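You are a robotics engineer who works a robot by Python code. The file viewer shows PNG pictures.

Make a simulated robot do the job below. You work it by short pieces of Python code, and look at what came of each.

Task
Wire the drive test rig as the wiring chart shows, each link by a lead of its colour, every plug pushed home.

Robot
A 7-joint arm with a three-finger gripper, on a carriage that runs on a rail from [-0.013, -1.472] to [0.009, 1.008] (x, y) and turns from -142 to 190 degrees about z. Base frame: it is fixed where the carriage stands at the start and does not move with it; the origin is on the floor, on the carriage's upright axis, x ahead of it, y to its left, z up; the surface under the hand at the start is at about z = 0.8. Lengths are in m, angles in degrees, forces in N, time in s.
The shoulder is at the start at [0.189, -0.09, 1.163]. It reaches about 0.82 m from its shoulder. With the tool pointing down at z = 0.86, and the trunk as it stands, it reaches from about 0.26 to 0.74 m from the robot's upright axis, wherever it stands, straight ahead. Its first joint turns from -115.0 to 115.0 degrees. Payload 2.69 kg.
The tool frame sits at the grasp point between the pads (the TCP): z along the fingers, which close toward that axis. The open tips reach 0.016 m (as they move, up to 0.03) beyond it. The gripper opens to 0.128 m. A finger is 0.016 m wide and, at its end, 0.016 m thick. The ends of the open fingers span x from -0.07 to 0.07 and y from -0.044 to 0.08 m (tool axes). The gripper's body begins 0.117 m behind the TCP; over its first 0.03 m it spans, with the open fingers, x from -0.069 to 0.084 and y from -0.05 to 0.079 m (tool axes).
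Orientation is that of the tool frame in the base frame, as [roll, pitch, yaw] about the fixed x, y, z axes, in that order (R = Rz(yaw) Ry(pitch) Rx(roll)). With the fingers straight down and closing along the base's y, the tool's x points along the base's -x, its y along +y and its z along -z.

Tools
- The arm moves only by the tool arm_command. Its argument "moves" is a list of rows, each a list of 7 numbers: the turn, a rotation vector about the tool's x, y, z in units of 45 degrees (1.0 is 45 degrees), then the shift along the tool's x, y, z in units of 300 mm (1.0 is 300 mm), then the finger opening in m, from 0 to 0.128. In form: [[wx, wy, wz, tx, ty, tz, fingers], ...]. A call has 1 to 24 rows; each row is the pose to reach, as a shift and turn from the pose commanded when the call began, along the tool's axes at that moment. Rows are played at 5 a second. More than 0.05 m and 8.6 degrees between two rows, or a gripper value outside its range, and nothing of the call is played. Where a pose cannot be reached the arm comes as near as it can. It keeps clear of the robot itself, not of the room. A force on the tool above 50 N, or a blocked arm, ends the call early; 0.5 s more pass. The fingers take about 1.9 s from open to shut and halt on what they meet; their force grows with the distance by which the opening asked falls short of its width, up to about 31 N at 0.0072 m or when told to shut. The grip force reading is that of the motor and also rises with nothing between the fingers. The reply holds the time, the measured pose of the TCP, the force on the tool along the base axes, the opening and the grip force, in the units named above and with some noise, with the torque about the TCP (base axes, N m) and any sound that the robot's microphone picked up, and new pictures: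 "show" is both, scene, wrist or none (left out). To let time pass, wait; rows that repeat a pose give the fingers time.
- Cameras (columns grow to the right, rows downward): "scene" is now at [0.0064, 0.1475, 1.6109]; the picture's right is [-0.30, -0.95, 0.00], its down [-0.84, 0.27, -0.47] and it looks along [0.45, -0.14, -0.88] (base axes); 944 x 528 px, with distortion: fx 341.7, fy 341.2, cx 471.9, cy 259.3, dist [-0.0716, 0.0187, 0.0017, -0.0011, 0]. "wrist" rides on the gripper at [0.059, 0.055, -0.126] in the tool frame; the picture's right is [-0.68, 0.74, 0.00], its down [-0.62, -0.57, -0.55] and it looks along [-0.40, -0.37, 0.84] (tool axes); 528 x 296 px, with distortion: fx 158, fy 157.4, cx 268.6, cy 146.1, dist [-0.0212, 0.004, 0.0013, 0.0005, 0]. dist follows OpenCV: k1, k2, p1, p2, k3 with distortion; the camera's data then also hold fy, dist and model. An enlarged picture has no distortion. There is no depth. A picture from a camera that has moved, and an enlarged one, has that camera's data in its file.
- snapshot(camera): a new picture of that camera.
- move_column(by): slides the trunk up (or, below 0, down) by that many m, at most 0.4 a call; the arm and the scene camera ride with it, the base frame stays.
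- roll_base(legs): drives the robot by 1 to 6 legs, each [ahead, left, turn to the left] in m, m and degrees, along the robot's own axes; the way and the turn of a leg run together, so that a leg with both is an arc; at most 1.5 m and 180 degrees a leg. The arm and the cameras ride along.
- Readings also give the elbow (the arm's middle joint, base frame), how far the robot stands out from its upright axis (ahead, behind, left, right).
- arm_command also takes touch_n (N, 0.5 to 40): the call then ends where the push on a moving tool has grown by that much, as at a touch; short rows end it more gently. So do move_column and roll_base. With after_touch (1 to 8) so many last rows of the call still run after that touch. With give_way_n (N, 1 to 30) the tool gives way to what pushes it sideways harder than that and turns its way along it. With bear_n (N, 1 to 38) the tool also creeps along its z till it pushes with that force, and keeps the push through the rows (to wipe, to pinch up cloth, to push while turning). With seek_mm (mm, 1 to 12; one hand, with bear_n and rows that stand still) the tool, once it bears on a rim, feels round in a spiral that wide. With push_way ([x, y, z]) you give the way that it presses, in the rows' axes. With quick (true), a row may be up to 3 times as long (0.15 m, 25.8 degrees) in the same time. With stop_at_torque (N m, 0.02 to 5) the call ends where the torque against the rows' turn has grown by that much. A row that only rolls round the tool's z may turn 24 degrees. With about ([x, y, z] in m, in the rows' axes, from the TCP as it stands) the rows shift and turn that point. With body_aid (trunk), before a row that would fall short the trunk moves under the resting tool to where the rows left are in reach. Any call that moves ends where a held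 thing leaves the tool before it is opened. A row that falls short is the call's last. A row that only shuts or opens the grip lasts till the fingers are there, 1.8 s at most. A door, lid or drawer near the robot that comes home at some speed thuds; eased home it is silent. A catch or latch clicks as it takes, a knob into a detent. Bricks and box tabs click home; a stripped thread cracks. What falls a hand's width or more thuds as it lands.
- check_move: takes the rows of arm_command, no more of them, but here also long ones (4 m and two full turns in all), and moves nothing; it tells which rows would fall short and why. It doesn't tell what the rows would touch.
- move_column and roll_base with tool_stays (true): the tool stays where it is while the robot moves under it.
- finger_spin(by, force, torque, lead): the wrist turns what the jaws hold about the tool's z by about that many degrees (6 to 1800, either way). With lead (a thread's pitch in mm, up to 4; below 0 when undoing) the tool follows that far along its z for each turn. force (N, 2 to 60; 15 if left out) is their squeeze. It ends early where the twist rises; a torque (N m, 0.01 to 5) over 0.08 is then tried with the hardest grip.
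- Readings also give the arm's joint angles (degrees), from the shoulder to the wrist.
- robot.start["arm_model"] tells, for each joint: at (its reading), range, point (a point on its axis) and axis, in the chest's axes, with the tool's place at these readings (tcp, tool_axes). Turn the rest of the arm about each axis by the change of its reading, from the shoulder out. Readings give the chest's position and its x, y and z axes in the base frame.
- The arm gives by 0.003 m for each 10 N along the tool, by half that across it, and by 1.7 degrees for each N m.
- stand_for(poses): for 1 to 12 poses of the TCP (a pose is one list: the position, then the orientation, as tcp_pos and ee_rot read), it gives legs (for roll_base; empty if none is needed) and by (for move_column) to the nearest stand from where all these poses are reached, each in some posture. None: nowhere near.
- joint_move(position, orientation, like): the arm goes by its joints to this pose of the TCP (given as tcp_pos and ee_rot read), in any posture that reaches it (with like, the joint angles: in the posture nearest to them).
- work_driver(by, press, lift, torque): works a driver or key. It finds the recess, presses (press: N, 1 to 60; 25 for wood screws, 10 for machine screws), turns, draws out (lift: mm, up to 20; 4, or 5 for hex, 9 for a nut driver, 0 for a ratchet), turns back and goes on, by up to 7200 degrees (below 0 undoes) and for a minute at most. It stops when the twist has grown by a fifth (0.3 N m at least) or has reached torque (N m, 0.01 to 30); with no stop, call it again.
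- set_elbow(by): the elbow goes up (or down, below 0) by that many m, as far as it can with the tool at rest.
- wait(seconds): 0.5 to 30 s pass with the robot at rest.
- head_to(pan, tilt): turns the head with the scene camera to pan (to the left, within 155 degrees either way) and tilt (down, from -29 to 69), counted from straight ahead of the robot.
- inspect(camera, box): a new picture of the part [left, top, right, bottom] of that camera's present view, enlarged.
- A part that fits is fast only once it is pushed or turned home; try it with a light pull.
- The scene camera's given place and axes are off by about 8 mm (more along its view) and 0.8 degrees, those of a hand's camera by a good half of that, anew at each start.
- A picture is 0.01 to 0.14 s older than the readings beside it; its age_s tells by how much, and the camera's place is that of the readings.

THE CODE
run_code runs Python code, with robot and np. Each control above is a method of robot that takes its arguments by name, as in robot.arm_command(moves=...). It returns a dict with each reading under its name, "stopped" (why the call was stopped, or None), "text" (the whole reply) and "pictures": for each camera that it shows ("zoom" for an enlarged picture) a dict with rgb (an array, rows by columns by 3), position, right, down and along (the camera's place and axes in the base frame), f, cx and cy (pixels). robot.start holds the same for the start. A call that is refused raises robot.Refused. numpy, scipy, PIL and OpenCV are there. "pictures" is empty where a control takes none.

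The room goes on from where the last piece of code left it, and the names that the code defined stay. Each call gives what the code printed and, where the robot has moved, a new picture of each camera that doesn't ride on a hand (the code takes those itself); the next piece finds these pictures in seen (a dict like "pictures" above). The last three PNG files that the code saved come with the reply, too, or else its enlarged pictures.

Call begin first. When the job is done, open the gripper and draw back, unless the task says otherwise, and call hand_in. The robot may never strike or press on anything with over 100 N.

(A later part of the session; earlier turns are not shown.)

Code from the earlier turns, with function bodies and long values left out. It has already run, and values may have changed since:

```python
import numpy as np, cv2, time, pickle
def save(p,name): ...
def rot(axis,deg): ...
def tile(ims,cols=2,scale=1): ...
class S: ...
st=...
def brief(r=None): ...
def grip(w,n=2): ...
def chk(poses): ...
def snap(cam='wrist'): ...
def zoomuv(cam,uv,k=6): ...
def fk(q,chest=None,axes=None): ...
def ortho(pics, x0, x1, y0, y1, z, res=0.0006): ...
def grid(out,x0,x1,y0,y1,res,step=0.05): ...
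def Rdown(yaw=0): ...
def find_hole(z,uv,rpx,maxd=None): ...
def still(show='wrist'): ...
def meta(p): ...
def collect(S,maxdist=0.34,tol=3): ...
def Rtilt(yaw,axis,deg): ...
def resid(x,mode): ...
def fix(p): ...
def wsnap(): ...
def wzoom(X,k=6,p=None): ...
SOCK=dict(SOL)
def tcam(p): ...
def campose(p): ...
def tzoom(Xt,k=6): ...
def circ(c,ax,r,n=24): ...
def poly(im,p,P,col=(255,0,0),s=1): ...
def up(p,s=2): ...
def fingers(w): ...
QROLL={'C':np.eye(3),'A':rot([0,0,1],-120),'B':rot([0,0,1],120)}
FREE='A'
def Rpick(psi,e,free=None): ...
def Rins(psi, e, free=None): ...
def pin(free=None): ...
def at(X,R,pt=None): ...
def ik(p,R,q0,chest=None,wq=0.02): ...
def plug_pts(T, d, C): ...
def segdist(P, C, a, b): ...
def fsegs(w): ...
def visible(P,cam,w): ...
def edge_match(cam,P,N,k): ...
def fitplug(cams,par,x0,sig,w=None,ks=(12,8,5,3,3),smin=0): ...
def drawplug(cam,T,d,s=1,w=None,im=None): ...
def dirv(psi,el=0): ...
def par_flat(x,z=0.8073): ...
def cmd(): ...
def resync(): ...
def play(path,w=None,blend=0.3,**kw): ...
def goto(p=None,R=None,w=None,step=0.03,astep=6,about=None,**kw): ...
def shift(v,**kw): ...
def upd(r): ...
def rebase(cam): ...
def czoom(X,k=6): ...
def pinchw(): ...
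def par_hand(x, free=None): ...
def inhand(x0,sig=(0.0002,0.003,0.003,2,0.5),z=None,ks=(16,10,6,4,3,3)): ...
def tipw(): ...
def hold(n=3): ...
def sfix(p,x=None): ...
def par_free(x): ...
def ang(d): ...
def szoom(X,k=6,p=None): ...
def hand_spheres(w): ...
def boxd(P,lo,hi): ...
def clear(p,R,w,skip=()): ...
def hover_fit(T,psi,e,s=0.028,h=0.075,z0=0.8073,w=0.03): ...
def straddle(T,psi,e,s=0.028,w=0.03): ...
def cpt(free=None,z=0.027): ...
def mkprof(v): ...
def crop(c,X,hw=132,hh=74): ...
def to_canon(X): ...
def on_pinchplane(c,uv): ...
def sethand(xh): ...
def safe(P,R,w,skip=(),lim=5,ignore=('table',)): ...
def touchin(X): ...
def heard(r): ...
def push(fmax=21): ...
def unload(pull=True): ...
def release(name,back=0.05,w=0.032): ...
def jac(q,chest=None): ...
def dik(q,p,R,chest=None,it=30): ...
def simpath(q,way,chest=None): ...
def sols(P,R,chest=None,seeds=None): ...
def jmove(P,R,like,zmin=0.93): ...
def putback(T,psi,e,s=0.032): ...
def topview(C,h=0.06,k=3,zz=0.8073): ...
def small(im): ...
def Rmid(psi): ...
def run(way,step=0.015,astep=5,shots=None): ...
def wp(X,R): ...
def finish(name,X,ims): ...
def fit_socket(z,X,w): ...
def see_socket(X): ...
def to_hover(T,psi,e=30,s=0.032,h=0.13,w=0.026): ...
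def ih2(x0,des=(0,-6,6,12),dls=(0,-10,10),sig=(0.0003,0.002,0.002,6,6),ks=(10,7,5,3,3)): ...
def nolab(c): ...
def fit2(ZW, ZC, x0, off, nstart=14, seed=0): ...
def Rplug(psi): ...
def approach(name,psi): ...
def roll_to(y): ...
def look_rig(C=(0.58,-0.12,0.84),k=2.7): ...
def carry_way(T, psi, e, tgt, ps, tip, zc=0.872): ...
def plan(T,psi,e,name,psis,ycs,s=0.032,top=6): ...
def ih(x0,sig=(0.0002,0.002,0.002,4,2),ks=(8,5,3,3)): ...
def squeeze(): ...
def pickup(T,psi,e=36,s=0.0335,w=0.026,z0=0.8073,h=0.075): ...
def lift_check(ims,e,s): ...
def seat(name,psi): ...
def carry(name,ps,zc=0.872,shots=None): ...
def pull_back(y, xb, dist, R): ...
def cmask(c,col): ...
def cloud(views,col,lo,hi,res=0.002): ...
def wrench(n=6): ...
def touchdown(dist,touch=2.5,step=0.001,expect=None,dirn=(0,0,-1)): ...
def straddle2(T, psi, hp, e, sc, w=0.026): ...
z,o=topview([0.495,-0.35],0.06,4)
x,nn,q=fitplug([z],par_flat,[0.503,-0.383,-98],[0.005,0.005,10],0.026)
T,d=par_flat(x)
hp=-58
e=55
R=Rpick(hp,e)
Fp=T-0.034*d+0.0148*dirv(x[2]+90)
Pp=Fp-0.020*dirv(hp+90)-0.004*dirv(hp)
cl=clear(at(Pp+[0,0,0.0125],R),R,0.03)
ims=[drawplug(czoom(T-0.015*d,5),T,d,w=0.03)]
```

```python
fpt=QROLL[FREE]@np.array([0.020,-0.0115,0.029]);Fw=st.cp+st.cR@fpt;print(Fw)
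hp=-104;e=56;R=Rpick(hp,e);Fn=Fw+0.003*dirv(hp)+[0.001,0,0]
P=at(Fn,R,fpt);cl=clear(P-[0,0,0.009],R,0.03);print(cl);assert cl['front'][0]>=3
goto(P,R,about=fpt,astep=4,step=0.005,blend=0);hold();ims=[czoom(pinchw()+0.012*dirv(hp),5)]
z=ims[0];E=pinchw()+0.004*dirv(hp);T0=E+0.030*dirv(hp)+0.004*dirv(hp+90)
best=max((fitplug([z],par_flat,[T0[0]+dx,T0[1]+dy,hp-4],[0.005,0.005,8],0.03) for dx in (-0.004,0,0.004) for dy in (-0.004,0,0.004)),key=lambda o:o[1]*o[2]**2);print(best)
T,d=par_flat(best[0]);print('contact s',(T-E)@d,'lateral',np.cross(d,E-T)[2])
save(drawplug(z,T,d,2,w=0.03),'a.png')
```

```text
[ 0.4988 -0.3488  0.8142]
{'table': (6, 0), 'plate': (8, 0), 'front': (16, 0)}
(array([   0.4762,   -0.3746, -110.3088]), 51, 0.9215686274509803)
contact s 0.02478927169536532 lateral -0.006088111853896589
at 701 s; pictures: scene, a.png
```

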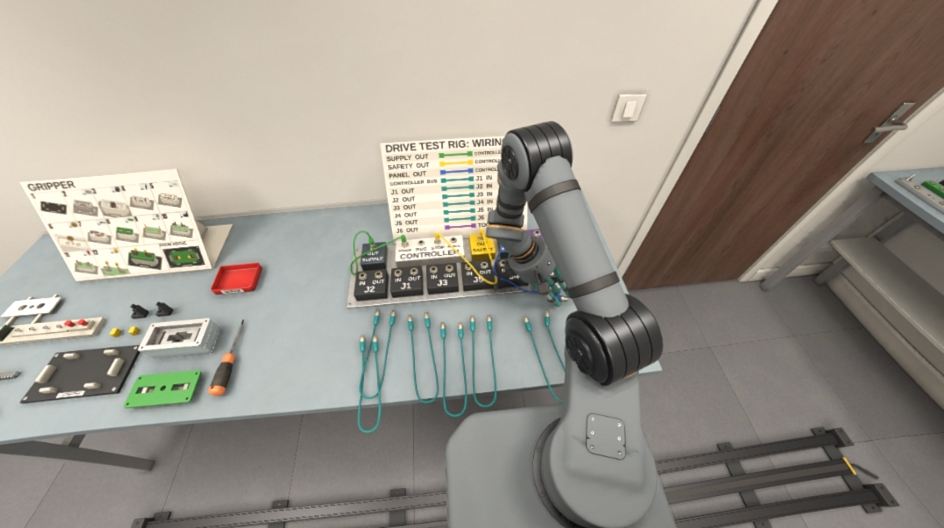

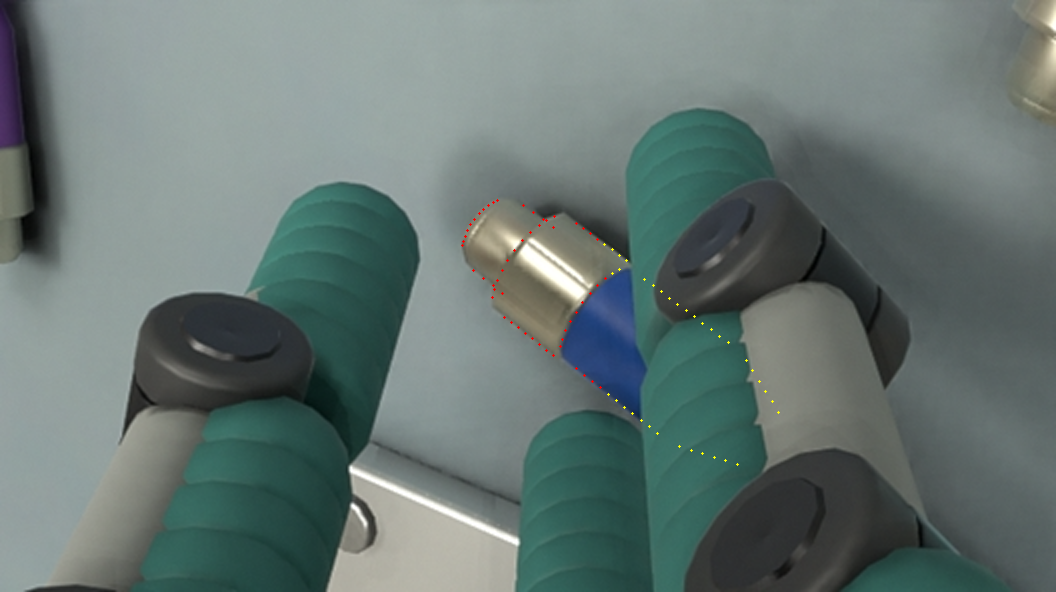

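```python
hp=-108;R=Rpick(hp,56);endp=cpt(z=0.029)
E=T-0.031*d-0.002*dirv(hp+90);goto(at([E[0],E[1],(st.cp+st.cR@endp)[2]],R,endp),R,about=endp,step=0.003,blend=0)
touchdown(0.013,expect=lambda:pinchw()[2]<0.8128);print(pinchw());grip(0.022)
R=Rpick(hp,44);E=st.cp+st.cR@endp+[0,0,0.0015];cl=clear(at(E,R,endp),R,0.022);print(cl);assert cl['front'][0]>=3
goto(at(E,R,endp),R,about=endp,astep=2,blend=0);hold();brief()
z=czoom(pinchw()+0.015*dirv(hp),6)
best=max((fitplug([z],par_flat,[T[0]+dx,T[1]+dy,hp-2],[0.005,0.005,8],0.022) for dx in (-0.003,0,0.003) for dy in (-0.003,0,0.003)),key=lambda o:o[1]*o[2]**2);print(best)
T,d=par_flat(best[0]);print('contact s',(T-E)@d,'lateral',np.cross(d,E-T)[2])
save(drawplug(z,T,d,1,w=0.022),'a.png')
```

```text
STOPPED: stopped in row 12: the force on the tool changed by as much as was ask
[ 0.4864 -0.3415  0.8128]
{'table': (7, 0), 'plate': (6, 0), 'front': (9, 0)}
t 707.7 p [0.4905, -0.3303, 0.8334] rpy [-153.0, -38.4, -147.6] F [0.08, 0.05, -0.32] T [0.04, 0.01, 0.04] w 0.0217 0.1 q [10.6, -30.6, 65.5, 101.7, -61.7, 63.4, 0.1]
(array([   0.4756,   -0.3748, -110.3321]), 62, 0.9193548387096774)
contact s 0.031072150707053374 lateral -0.0012163140142847587
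at 708 s; pictures: scene, a.png
```

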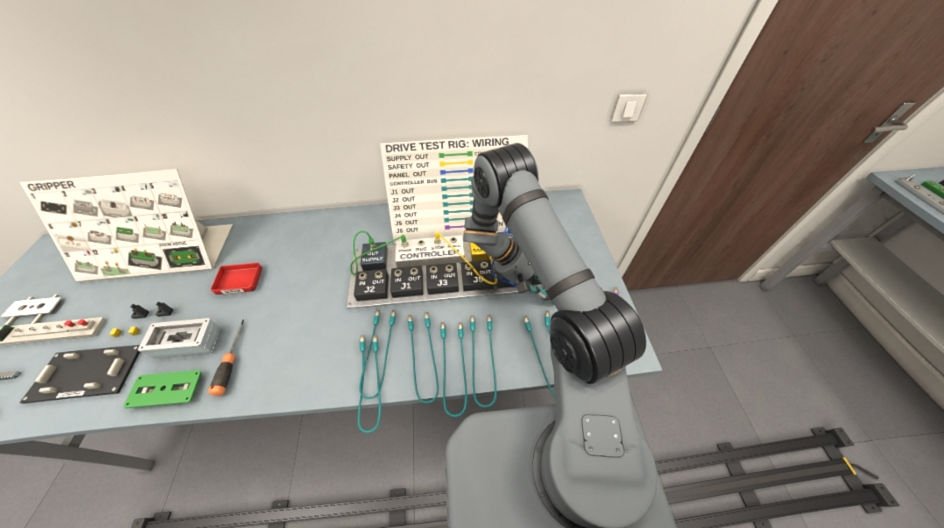

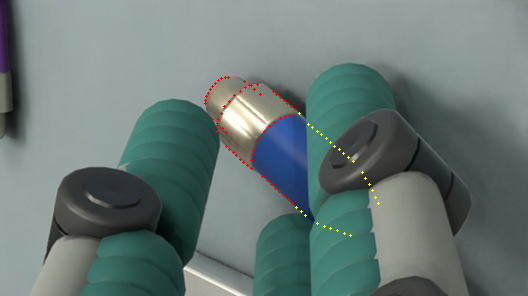

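```python
xh,ims=lift_check([],44,0.0355);brief();save(tile(ims,1),'a.png')
```

```text
STOPPED: stopped in row 6: the force on the tool changed by as much as was aske
w 0.0182 30.9 touch z 0.8101 [0.68, -0.37, 6.1] [-0.07, 0.01, 4.01]
inhand [ 0.     -0.0036  0.0367 44.6831 -0.8035] 52 0.94 tip [-0.0005  0.0146  0.0506] contact s 0.0330 margin 0.0079 | 2nd [44.8215 -1.1524] 0.92
t 713.8 p [0.4914, -0.3313, 0.8556] rpy [-152.7, -38.4, -147.9] F [-0.32, 0.09, -0.48] T [-0.02, 0.0, 0.01] w 0.0182 31.1 q [10.5, -30.6, 61.8, 103.8, -61.5, 65.1, -1.6]
at 714 s; pictures: scene, a.png
```

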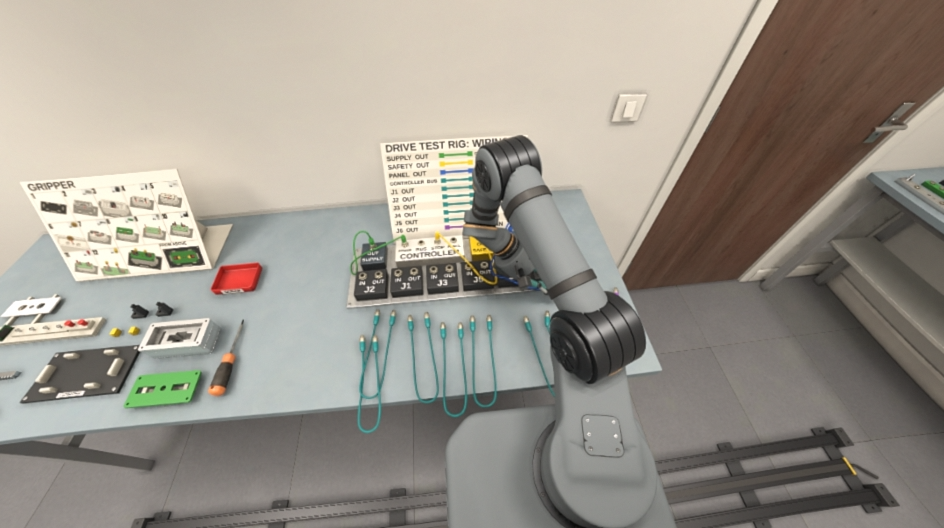

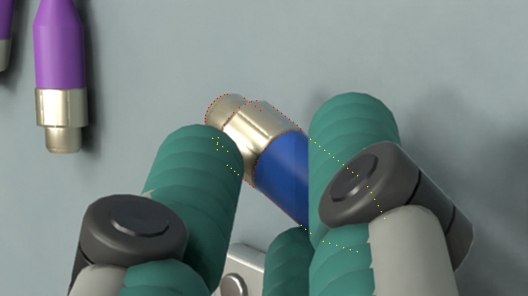

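```python
R2=Rplug(-145);tgt=SOCK['CPANEL']
way=[wp([0.48,-0.36,0.90],Rpick(-108,60)),wp([0.55,-0.28,1.0],Rins(-115,10)),wp([0.66,-0.14,1.02],Rins(-135,35)),wp(tgt+[0.01,0,0.10],R2),wp(tgt+[0,0,0.05],R2)]
print([safe(P,R,0.018) for P,R in way],clear(*wp(tgt-[0,0,0.008],R2),0.03),chk(way+[wp(tgt-[0,0,0.015],R2)])['text'][:300])
sh=[];ok=run(way,shots=sh);upd(robot.wait(seconds=1));brief()
save(tile(sh[1:],2) if sh else np.zeros((8,8,3)),'a.png');save(szoom([0.64,-0.12,0.88],4),'b.png')
```

```text
[{}, {}, {}, {}, {}] {'back': (7, 0)} every row is in reach
t 727.6 p [0.6773, -0.0932, 0.946] rpy [154.6, 38.2, 176.6] F [0.29, -0.17, -0.53] T [-0.01, 0.01, -0.03] w 0.0182 30.8 q [67.1, -91.1, 54.7, 85.3, 116.0, 10.2, -100.7]
at 728 s; pictures: scene, a.png, b.png
```

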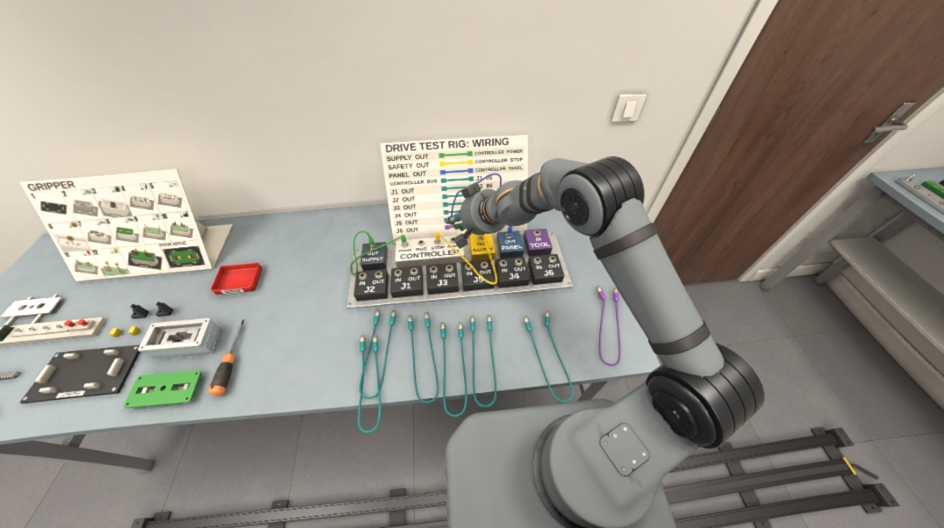

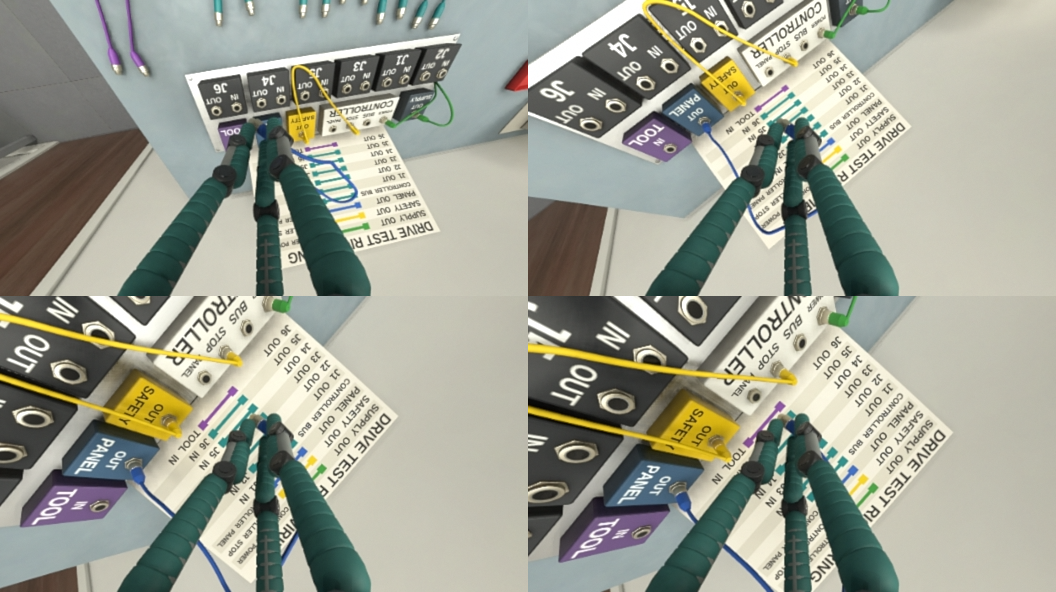

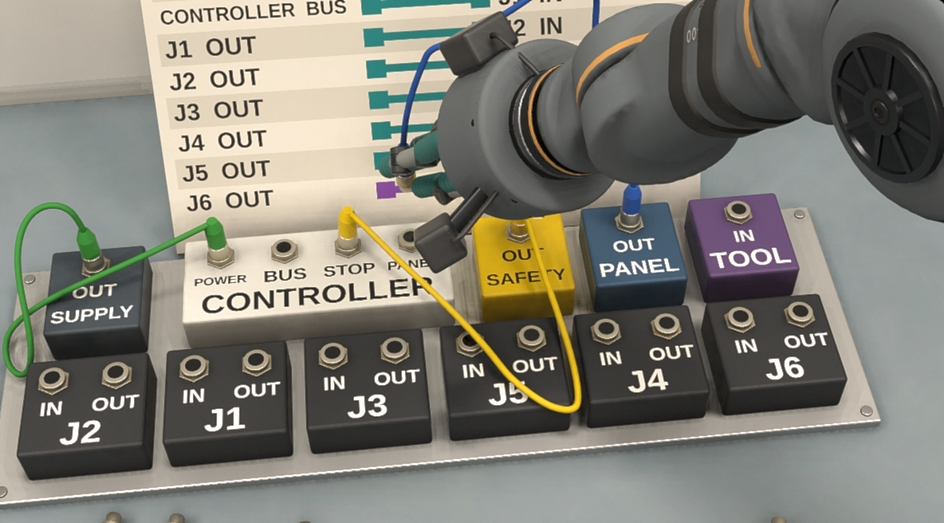

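```python
ok,ims=seat('CPANEL',-145);print(ok)
if ok: shift([-0.04,-0.02,0.04]);upd(robot.wait(seconds=2));ims.append(snap())
brief();save(tile(ims,2),'a.png')
```

```text
inhand [ 0.     -0.0036  0.0363 44.4879 -1.0783] 54 0.98 tip [-0.0007  0.0143  0.0504] contact s 0.0327 margin 0.0077 | 2nd [44.3957 -0.822 ] 0.96
hole [ 0.6975 -0.0795  0.848 ] rim (np.int64(68), array([ 0.6975, -0.0796,  0.848 ]), np.int64(77))
STOPPED: stopped in row 9: the force on the tool changed by as much as was aske
touch tip [ 0.6964 -0.0792  0.8454] [0.2, 0.1, -0.2]
SOUND heard: snap
push True -2.5/2.2 -2.9/4.1 -2.3/7.0 -2.3/6.5 -3.6/6.8 -3.9/8.3 -3.4/9.8 -3.7/9.9 -4.6/11.8 -8.5/8.5 -9.0/9.8 -8.7/11.6 [-0.62 -0.86 11.57]
unload -8.7/7.8 -8.7/5.4 -8.7/2.5 -8.7/1.2 -8.6/-0.1 -8.6/-1.4 -8.7/-2.5
True
t 751.7 p [0.6052, -0.134, 0.9619] rpy [154.5, 37.8, 176.5] F [0.01, 0.14, 0.07] T [-0.03, -0.01, -0.02] w 0.0317 0.1 q [89.7, -110.3, 49.4, 92.5, 113.8, 13.4, -102.7]
at 752 s; pictures: scene, a.png
```

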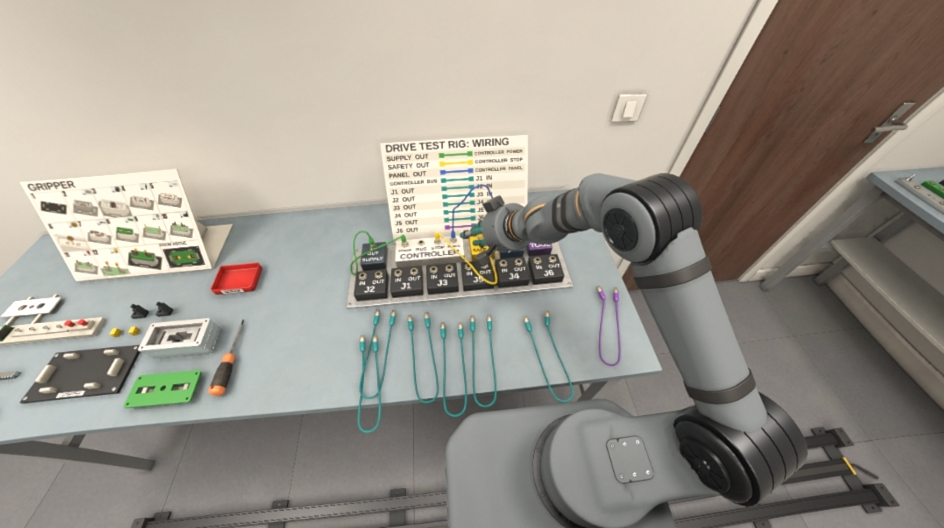

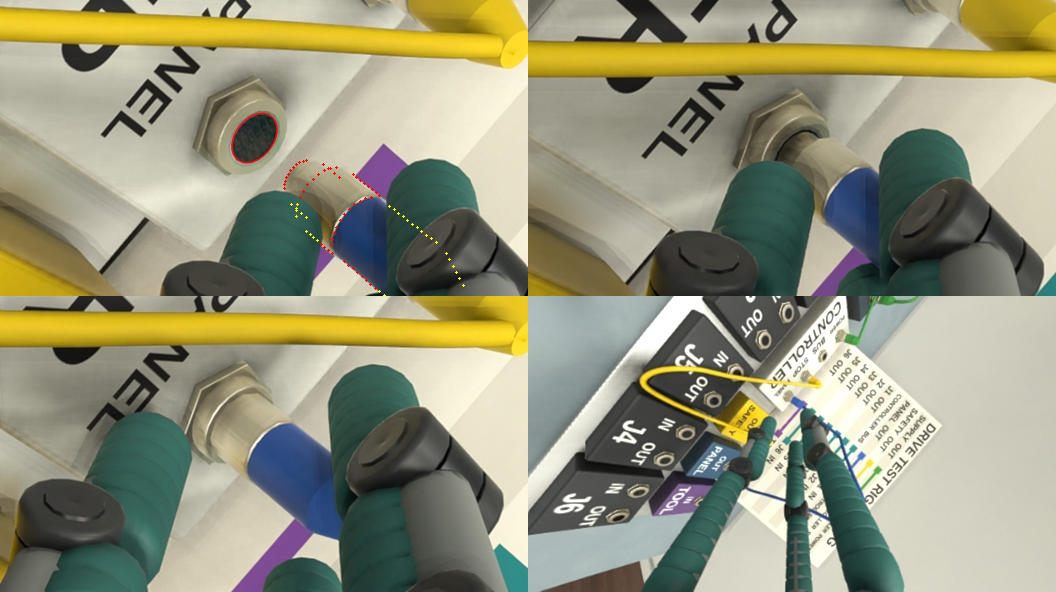

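```python
goto([0.55,-0.2,1.0],Rins(-110,15));brief()
V=[];R=Rins(-60,0)
for P in ([0.60,-0.10,0.97],[0.52,-0.12,0.97],[0.56,-0.20,0.97]):
    goto(P,R,w=0.02,astep=7);hold(2);V.append([czoom([0.57,-0.15,0.85],2.2)])
brief()
g=cloud(V,'yellow',[0.51,-0.21,0.83],[0.63,-0.08,0.885],0.001)
for x_ in np.arange(0.52,0.63,0.01):
    s=g[np.abs(g[:,0]-x_)<0.002]
    for m in (s[:,1]>-0.165,s[:,1]<=-0.165):
        if m.sum(): print(round(x_,3),np.median(s[m],0),s[m].std(0)[1:],m.sum())
save(tile([v[0] for v in V],2),'a.png')
```

```text
t 753.7 p [0.5509, -0.1998, 0.999] rpy [172.4, 12.9, -141.1] F [-0.5, -0.1, -0.4] T [0.0, 0.02, -0.01] w 0.0317 0.0 q [28.1, -35.1, 23.1, 112.6, 9.3, 46.1, -61.6]
t 759.2 p [0.5584, -0.1996, 0.9716] rpy [179.9, 0.1, -90.1] F [0.06, -0.35, -0.38] T [-0.01, 0.01, 0.06] w 0.0197 0.1 q [22.7, -37.9, 31.2, 103.5, -14.0, 52.9, -89.7]
0.53 [ 0.531 -0.165  0.849] [0.0005 0.0043] 27
0.53 [ 0.531  -0.1735  0.844 ] [0.0043 0.0065] 572
0.54 [ 0.54  -0.155  0.841] [0.0023 0.0067] 514
0.54 [ 0.54  -0.184  0.84 ] [0.0014 0.0057] 273
0.55 [ 0.55  -0.144  0.844] [0.0015 0.0074] 330
0.55 [ 0.55  -0.185  0.841] [0.0012 0.0062] 272
0.56 [ 0.56  -0.136  0.842] [0.0019 0.0056] 279
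0.56 [ 0.56  -0.185  0.841] [0.0013 0.0062] 281
0.57 [ 0.57  -0.184  0.843] [0.0012 0.0064] 272
0.58 [ 0.58  -0.183  0.845] [0.0012 0.007 ] 302
0.59 [ 0.59   -0.182   0.8455] [0.0012 0.0072] 308
0.6 [ 0.6   -0.18   0.847] [0.0012 0.0072] 310
0.61 [ 0.611 -0.16   0.885] [0.0017 0.    ] 3
0.61 [ 0.61  -0.174  0.88 ] [0.0015 0.0045] 167
0.62 [ 0.62  -0.157  0.872] [0.0047 0.0085] 1347
0.62 [ 0.62  -0.168  0.875] [0.0014 0.0075] 328
at 759 s; pictures: scene, a.png
```

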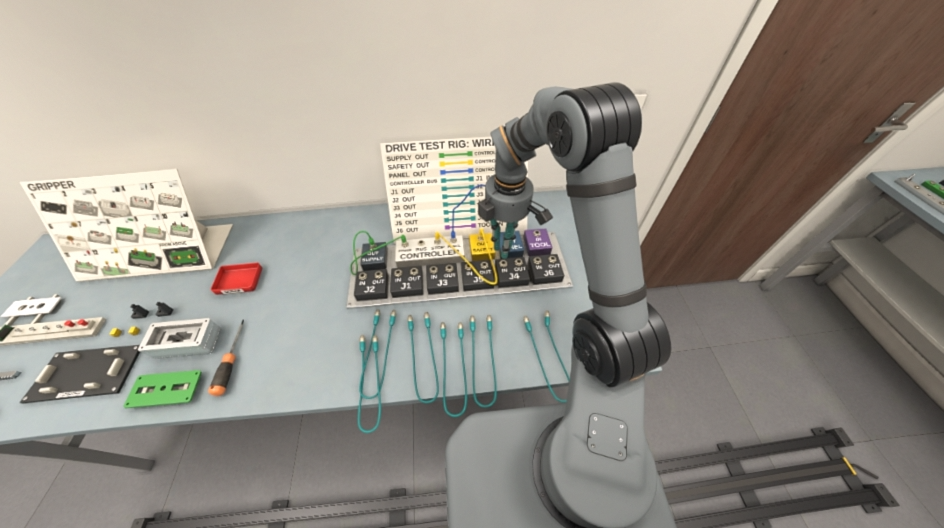

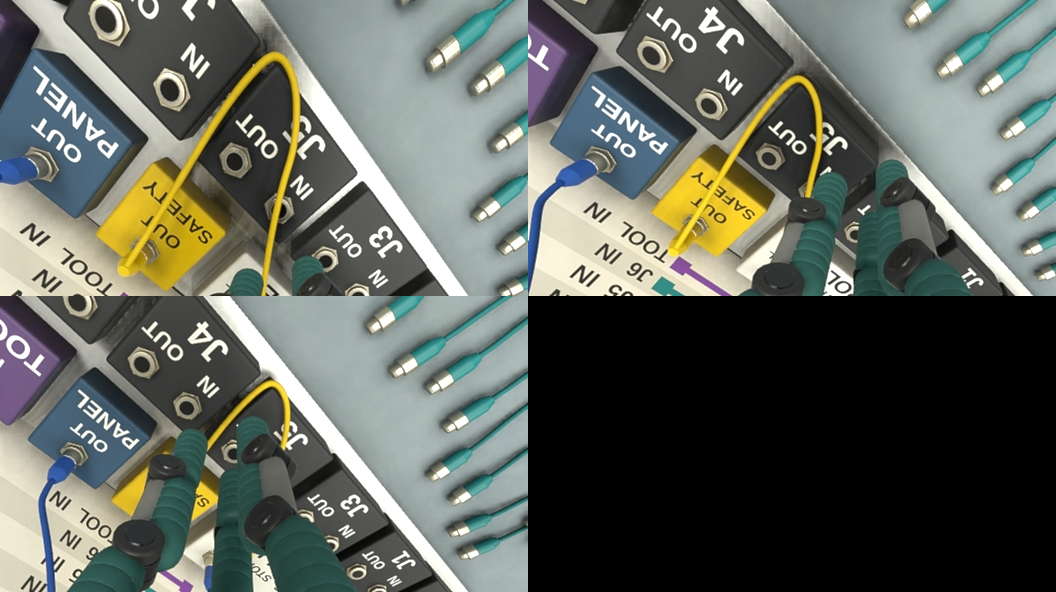

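```python
B0=np.array([0.531,-0.172,0.8445]);R=Rpick(10,48);gp=np.array([0,0,0.0235])
P=at(B0,R,gp);print(clear(P,R,0.016),clear(P,R,0.005))
def arc(al):
    a=np.radians(al);return np.array([0.696-0.169*np.cos(a),-0.172+0.03*(al+13)/120,0.882+0.169*np.sin(a)])
way=[(at(arc(al),Rpick(10,48+25*(al+13)/120),gp),Rpick(10,48+25*(al+13)/120)) for al in (0,15,30,45,60,75,90,100,110)]
c=chk([(P+[-0.03,0,0.08],R),(P,R)]+way);print(c['text'][:400])
goto(P+[-0.03,0,0.08],R,w=0.016,astep=7);brief()
goto(P-0.022*R[:,2],step=0.01);hold(2);z0=czoom(B0,5)
touchdown(0.024,dirn=R[:,2]);print(st.cp+st.cR@gp-B0);z1=czoom(B0,5)
save(tile([z0,z1],2),'a.png')
```

```text
{'front': (5, 0)} {'front': (5, 0)}
every row is in reach
t 762.1 p [0.4856, -0.1751, 0.9417] rpy [-155.9, -35.6, -28.0] F [-0.2, -0.6, 0.1] T [0.0, -0.02, 0.0] w 0.0156 0.1 q [91.9, -127.9, 40.1, 124.5, -151.9, 33.5, 7.7]
STOPPED: stopped in row 21: the force on the tool changed by as much as was ask
[-0.0032 -0.0016  0.0031]
at 770 s; pictures: scene, a.png
```

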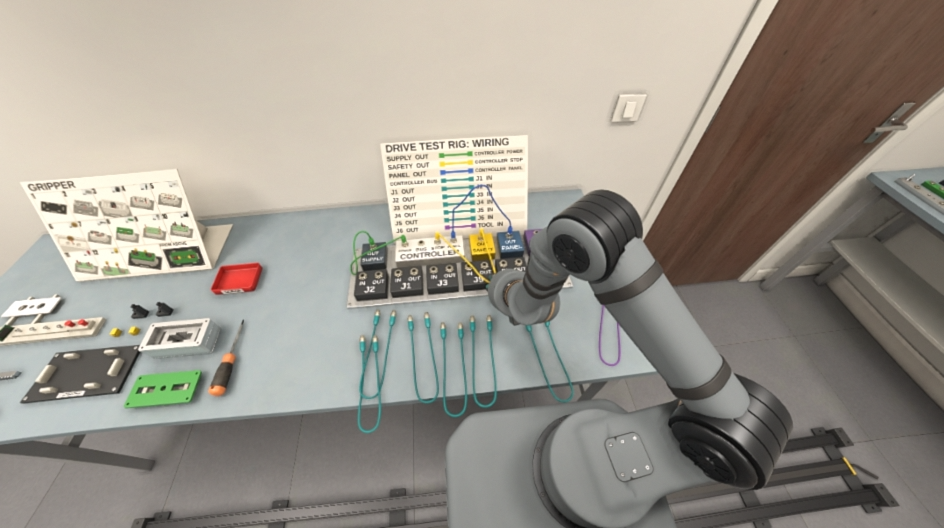

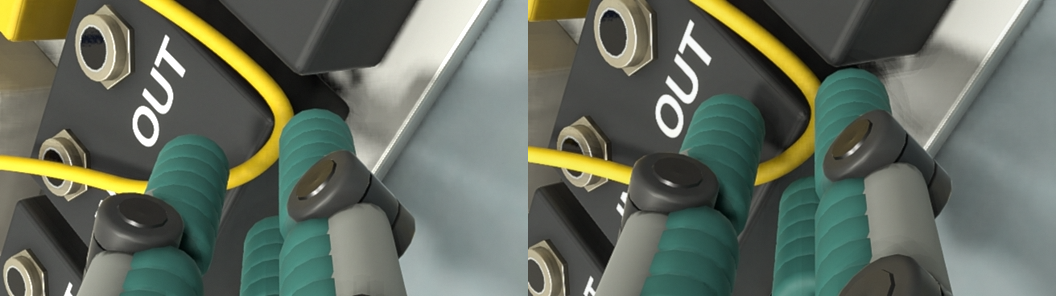

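```python
shift(-0.03*st.cR[:,2],step=0.008)
R=Rins(0,0);sf=lambda w: QROLL[FREE]@np.array([0,w/2+0.008,0.029])
P=at([0.549,-0.168,0.856],R,sf(0.03));c=chk([(P+[0,0,0.03],R),(P-[0.02,0,0.02],R)]);print(c['text'][:200]);assert 'every row' in c['text']
goto(P+[0,0,0.02],R,w=0.03,astep=6,step=0.015);goto(P,step=0.008);hold(2);z0=czoom(B0,5);brief()
touchdown(0.018);print(st.cp+st.cR@sf(0.03));ims=[z0,czoom(B0,5)]
if (st.cp+st.cR@sf(0.03))[2]<0.8435:
    shift([0,0,0.0004],blend=0);r=shift([-0.024,0.016,0],step=0.002,touch_n=3,blend=0);print(st.cp+st.cR@sf(0.03));hold();ims.append(czoom(B0,5));brief()
save(tile(ims,2),'a.png')
```

```text
would fall short: row 1 (row 1: the arm can't take that pose from this posture; short by 0.013 m and 13.0 degrees; another posture of the arm reaches the last pose; with body_aid the robot looks for a
Traceback (most recent call last):
  File "code108", line 3, in <module>
    P=at([0.549,-0.168,0.856],R,sf(0.03));c=chk([(P+[0,0,0.03],R),(P-[0.02,0,0.02],R)]);print(c['text'][:200]);assert 'every row' in c['text']
                                                                                                                      ^^^^^^^^^^^^^^^^^^^^^^^^
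AssertionError
at 771 s; pictures: scene
```

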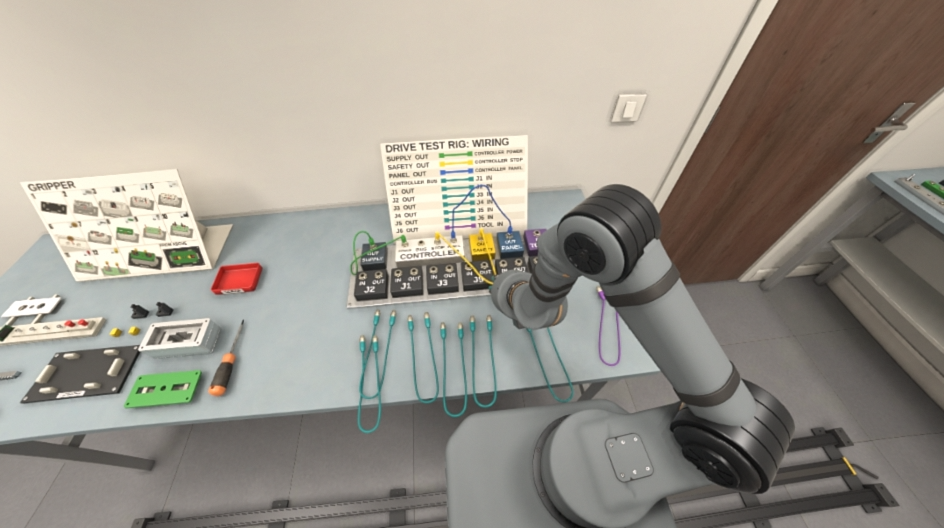

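```python
shift([-0.02,0,0.13])
R=Rdown(30)   # finger A points along +x
fA=lambda w: np.array([(w/2+0.008)*np.cos(np.radians(-30)),(w/2+0.008)*np.sin(np.radians(-30)),0.029]);fB=lambda w: fA(w)*[-1,1,1]
print(R@fA(0.03),R@fB(0.03))
sf=fB if (R@fB(0.03))[0]>0.02 else fA
P=at([0.549,-0.168,0.856],R,sf(0.03))
jmove(P+[0,0,0.13],R,[-5,-5,30,105,-15,50,-30],0.92)
goto(P+[0,0,0.02],R,w=0.03,step=0.02);goto(P,step=0.008);hold(2);z0=czoom(B0,5);brief()
touchdown(0.018);print(st.cp+st.cR@sf(0.03));ims=[z0,czoom(B0,5)]
if (st.cp+st.cR@sf(0.03))[2]<0.8435:
    shift([0,0,0.0004],blend=0);r=shift([-0.024,0.016,0],step=0.002,touch_n=3,blend=0);print(st.cp+st.cR@sf(0.03));hold();ims.append(czoom(B0,5));brief()
save(tile(ims,2),'a.png')
```

```text
[-0.0115 -0.0199 -0.029 ] [ 0.023 -0.    -0.029]
joint path: lowest 0.981 xmax 0.626 [ -4.  -6.  18. 115. -15.  56. -36.]
t 776.8 p [0.5254, -0.1676, 1.0145] rpy [-179.8, -0.2, -150.0] F [-0.5, 0.2, 0.9] T [0.0, -0.02, -0.02] w 0.0156 0.0 q [-2.0, -9.5, 17.8, 114.8, -15.0, 55.4, -34.0]
t 779.9 p [0.5281, -0.1681, 0.8853] rpy [179.6, 0.0, -150.0] F [0.1, -0.11, 0.54] T [0.02, -0.01, -0.01] w 0.0297 0.0 q [-1.9, -8.9, 37.4, 121.7, -5.4, 24.4, -27.0]
STOPPED: stopped in row 18: the force on the tool changed by as much as was ask
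[ 0.5493 -0.1681  0.842 ]
STOPPED: stopped in row 8: the force on the tool changed by as much as was aske
[ 0.54   -0.1621  0.8418]
t 788.4 p [0.5169, -0.1622, 0.8708] rpy [179.7, 0.2, -150.1] F [0.95, -0.92, 0.01] T [0.0, -0.07, 0.03] w 0.0301 0.7 q [-2.7, -9.2, 39.0, 124.3, -4.1, 19.2, -24.5]
at 788 s; pictures: scene, a.png
```

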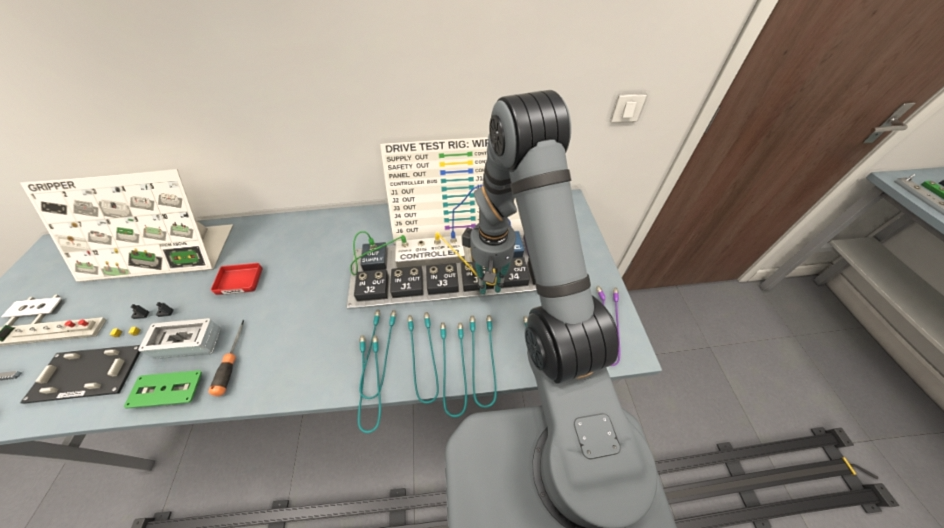

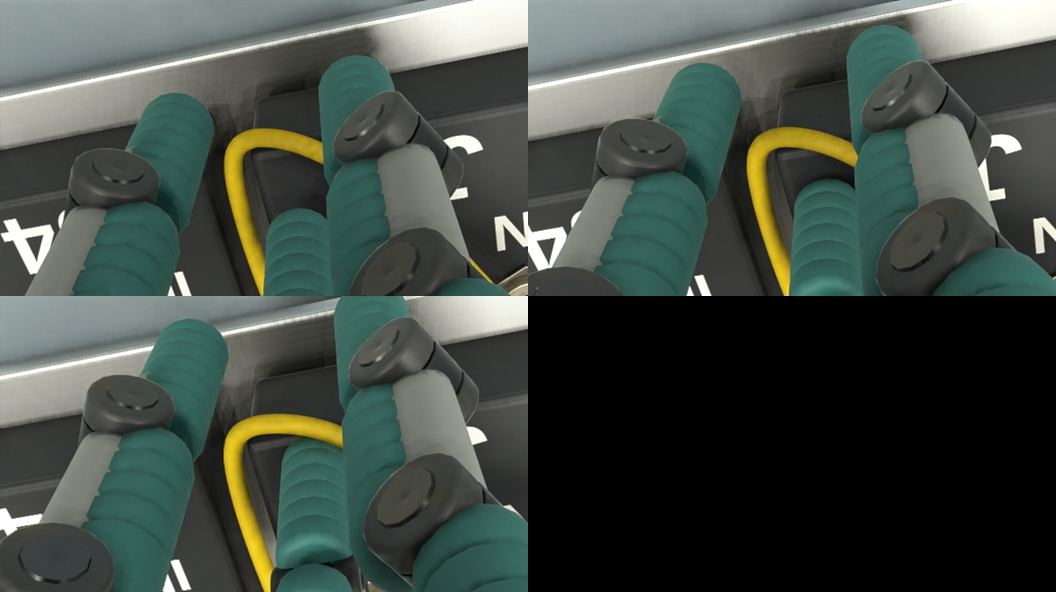

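```python
Fs=st.cp+st.cR@sf(0.03)+[0.0005,0,0]
for w_ in (0.022,0.014,0.007):
    play([(at(Fs,st.cR,sf(w_)),st.cR)]*4,w=w_,blend=0)
brief();z0=czoom(B0,6)
shift([0.0,0,0.02],step=0.003,blend=0);hold();brief()
save(tile([z0,czoom(B0+[0,0,0.02],4)],2),'a.png')
```

```text
t 791.1 p [0.5274, -0.1641, 0.8696] rpy [179.8, -0.2, -150.3] F [-3.04, -2.06, -0.55] T [-0.08, 0.1, -0.08] w 0.0084 7.2 q [-2.8, -8.8, 40.3, 121.2, -5.6, 21.7, -24.4]
t 793.5 p [0.5301, -0.1614, 0.8914] rpy [180.0, 0.2, -150.1] F [0.11, 0.09, 0.24] T [-0.03, 0.04, -0.01] w 0.0081 5.2 q [-2.7, -9.0, 36.6, 121.0, -6.4, 25.8, -25.7]
at 794 s; pictures: scene, a.png
```

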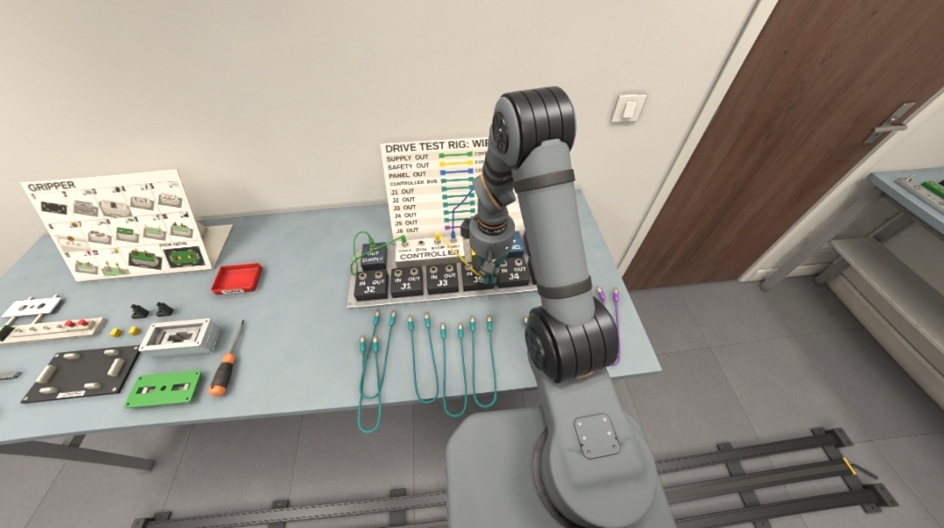

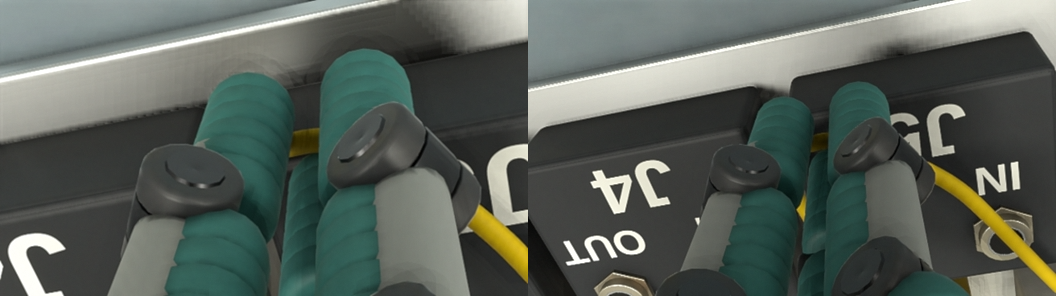

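```python
shift([0.005,0,0.01],step=0.004)
r=upd(robot.move_column(by=0.13,tool_stays=True));resync();brief();print(r['chest position'])
gp=np.array([0,0,0.0265])
def arc(al,rad=0.160):
    a=np.radians(al);return np.array([0.696-rad*np.cos(a),-0.162+0.03*al/110,0.882+rad*np.sin(a)])
def Rarc(al): return rot([0,1,0],-max(0,al-70)*0.35)@Rdown(30)
way=[(at(arc(al),Rarc(al),gp),Rarc(al)) for al in range(0,116,5)]
c=chk(way);print(c['text'][:300],clear(*way[-1],0.007))
if 'every row' in c['text']:
    r=play(way,touch_n=4,blend=0);brief()
save(tile([snap()],1),'a.png');save(szoom([0.7,-0.12,0.95],3.5),'b.png')
```

```text
t 797.1 p [0.5347, -0.1615, 0.9002] rpy [180.0, 0.2, -150.1] F [-0.3, -0.6, -0.1] T [-0.03, -0.01, 0.01] w 0.0074 6.2 q [-0.3, -12.5, 60.2, 113.8, -1.4, 6.9, -20.0]
[-0.0029, -0.2262, 1.2965]
every row is in reach {}
t 810.4 p [0.755, -0.1311, 1.0529] rpy [-172.1, 13.4, -148.9] F [-0.2, -0.1, -0.8] T [-0.02, 0.02, 0.01] w 0.0074 4.8 q [-4.1, -7.4, 57.3, 66.2, -16.9, 48.1, -29.3]
at 810 s; pictures: scene, a.png, b.png
```

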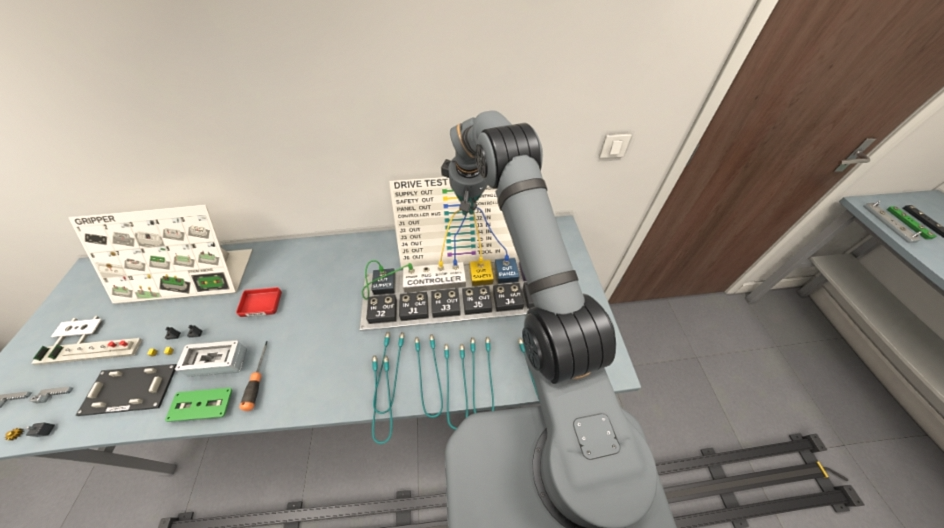

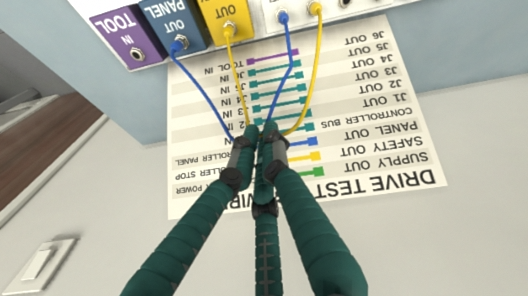

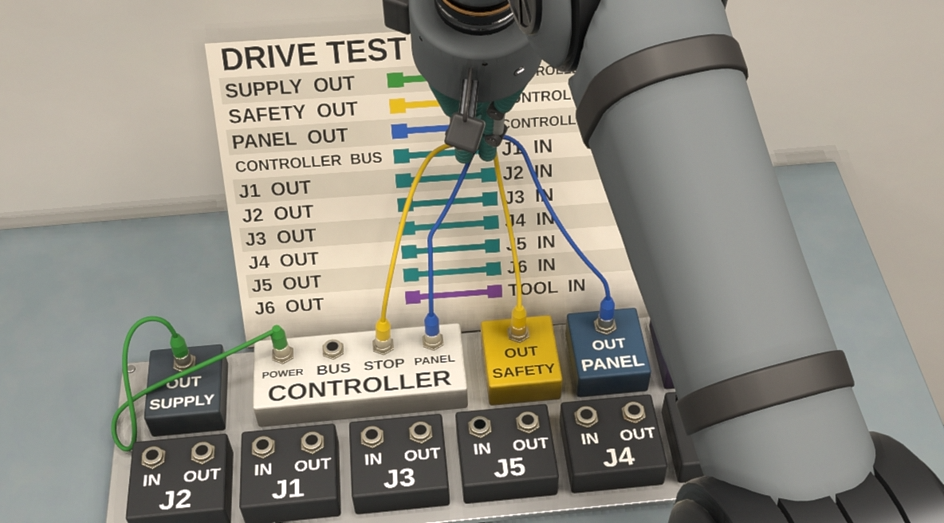

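```python
grip(0.03);shift(-0.05*st.cR[:,2],step=0.008);upd(robot.wait(seconds=1.5))
goto([0.50,-0.35,1.1],Rdown(30));goto([0.42,-0.55,1.05]);r=upd(robot.move_column(by=-0.11,tool_stays=True));resync();brief();print(r['chest position'])
save(look_rig((0.53,-0.08,0.83),2.5),'a.png')
```

```text
t 821.6 p [0.4193, -0.5485, 1.0498] rpy [-179.9, 0.1, -150.1] F [0.0, -0.5, -0.5] T [0.0, 0.04, 0.0] w 0.0292 0.0 q [40.2, 0.9, 18.4, 110.0, -16.1, 60.2, -88.3]
[-0.0026, -0.2249, 1.1868]
at 823 s; pictures: scene, a.png
```

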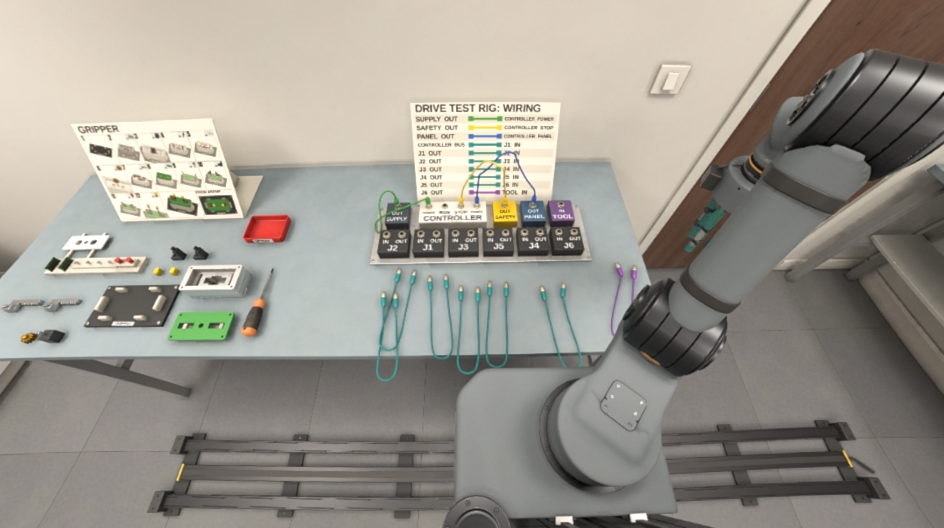

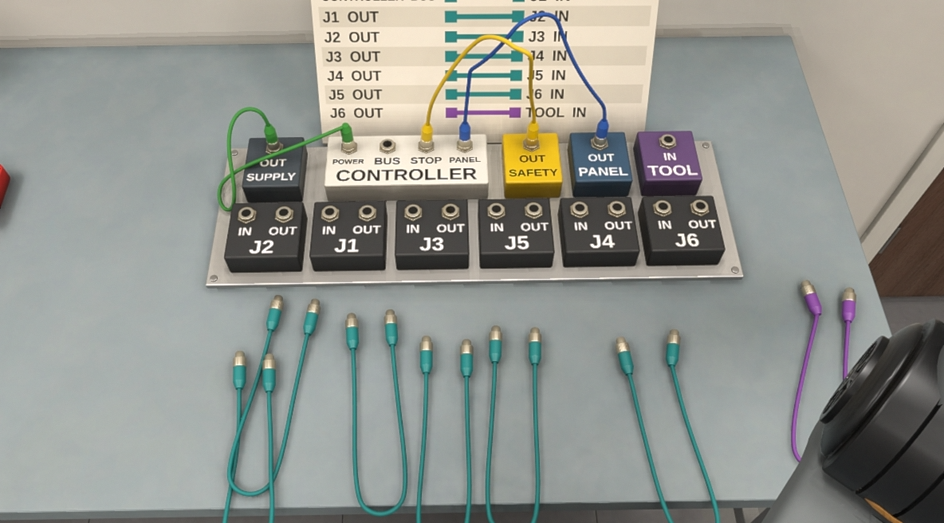

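```python
LIKE_R=[-8,-88,40,128,-105,68,0];LIKE_L=[8,85,43,114,46,78,33]
def goto_pick(T,psi,e=36,s=0.0335,like=LIKE_R,w=0.026):
    T=np.array([T[0],T[1],0.8073]);R=Rpick(psi,e);P=at(T-s*dirv(psi),R);grip(w)
    return jmove(P+[0,0,0.19],R,like,0.93)
roll_to(-0.27);goto([0.45,-0.25,1.06]);goto_pick([0.478,0.056],5)
xh,ims=pickup([0.478,0.056],5);brief();save(tile(ims,2),'a.png')
```

```text
[-0.0026, -0.2714, -1.0]
joint path: lowest 0.99 xmax 0.551 [  -7.  -85.   36.  130. -101.   64.   -5.]
t 830.4 p [0.4321, 0.0517, 1.0187] rpy [-145.3, -44.7, -39.8] F [0.7, -0.3, -0.2] T [0.01, 0.05, -0.01] w 0.0258 0.0 q [-9.5, -83.1, 34.9, 131.4, -100.8, 64.0, -4.4]
fit [0.4802 0.0571 4.7337] 86 0.9651162790697675
STOPPED: stopped in row 17: the force on the tool changed by as much as was ask
pinch rel [-0.0006 -0.0002  0.0045] [-0.5, 0.3, 0.7]
STOPPED: stopped in row 4: the force on the tool changed by as much as was aske
w 0.0184 30.7 touch z 0.8114 [2.94, 0.36, 5.39] [0.93, -0.77, 3.47]
inhand [-0.     -0.0034  0.0331 36.6279  0.3629] 47 0.91 tip [0.0002 0.0084 0.0506] contact s 0.0285 margin 0.0073 | 2nd [36.4062  0.2238] 0.91
t 844.6 p [0.434, 0.053, 0.8544] rpy [-145.5, -44.4, -39.5] F [0.17, -0.4, -0.31] T [-0.02, -0.01, 0.03] w 0.0184 31.0 q [-5.0, -87.2, 68.9, 116.0, -114.5, 63.7, 18.8]
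at 845 s; pictures: scene, a.png
```

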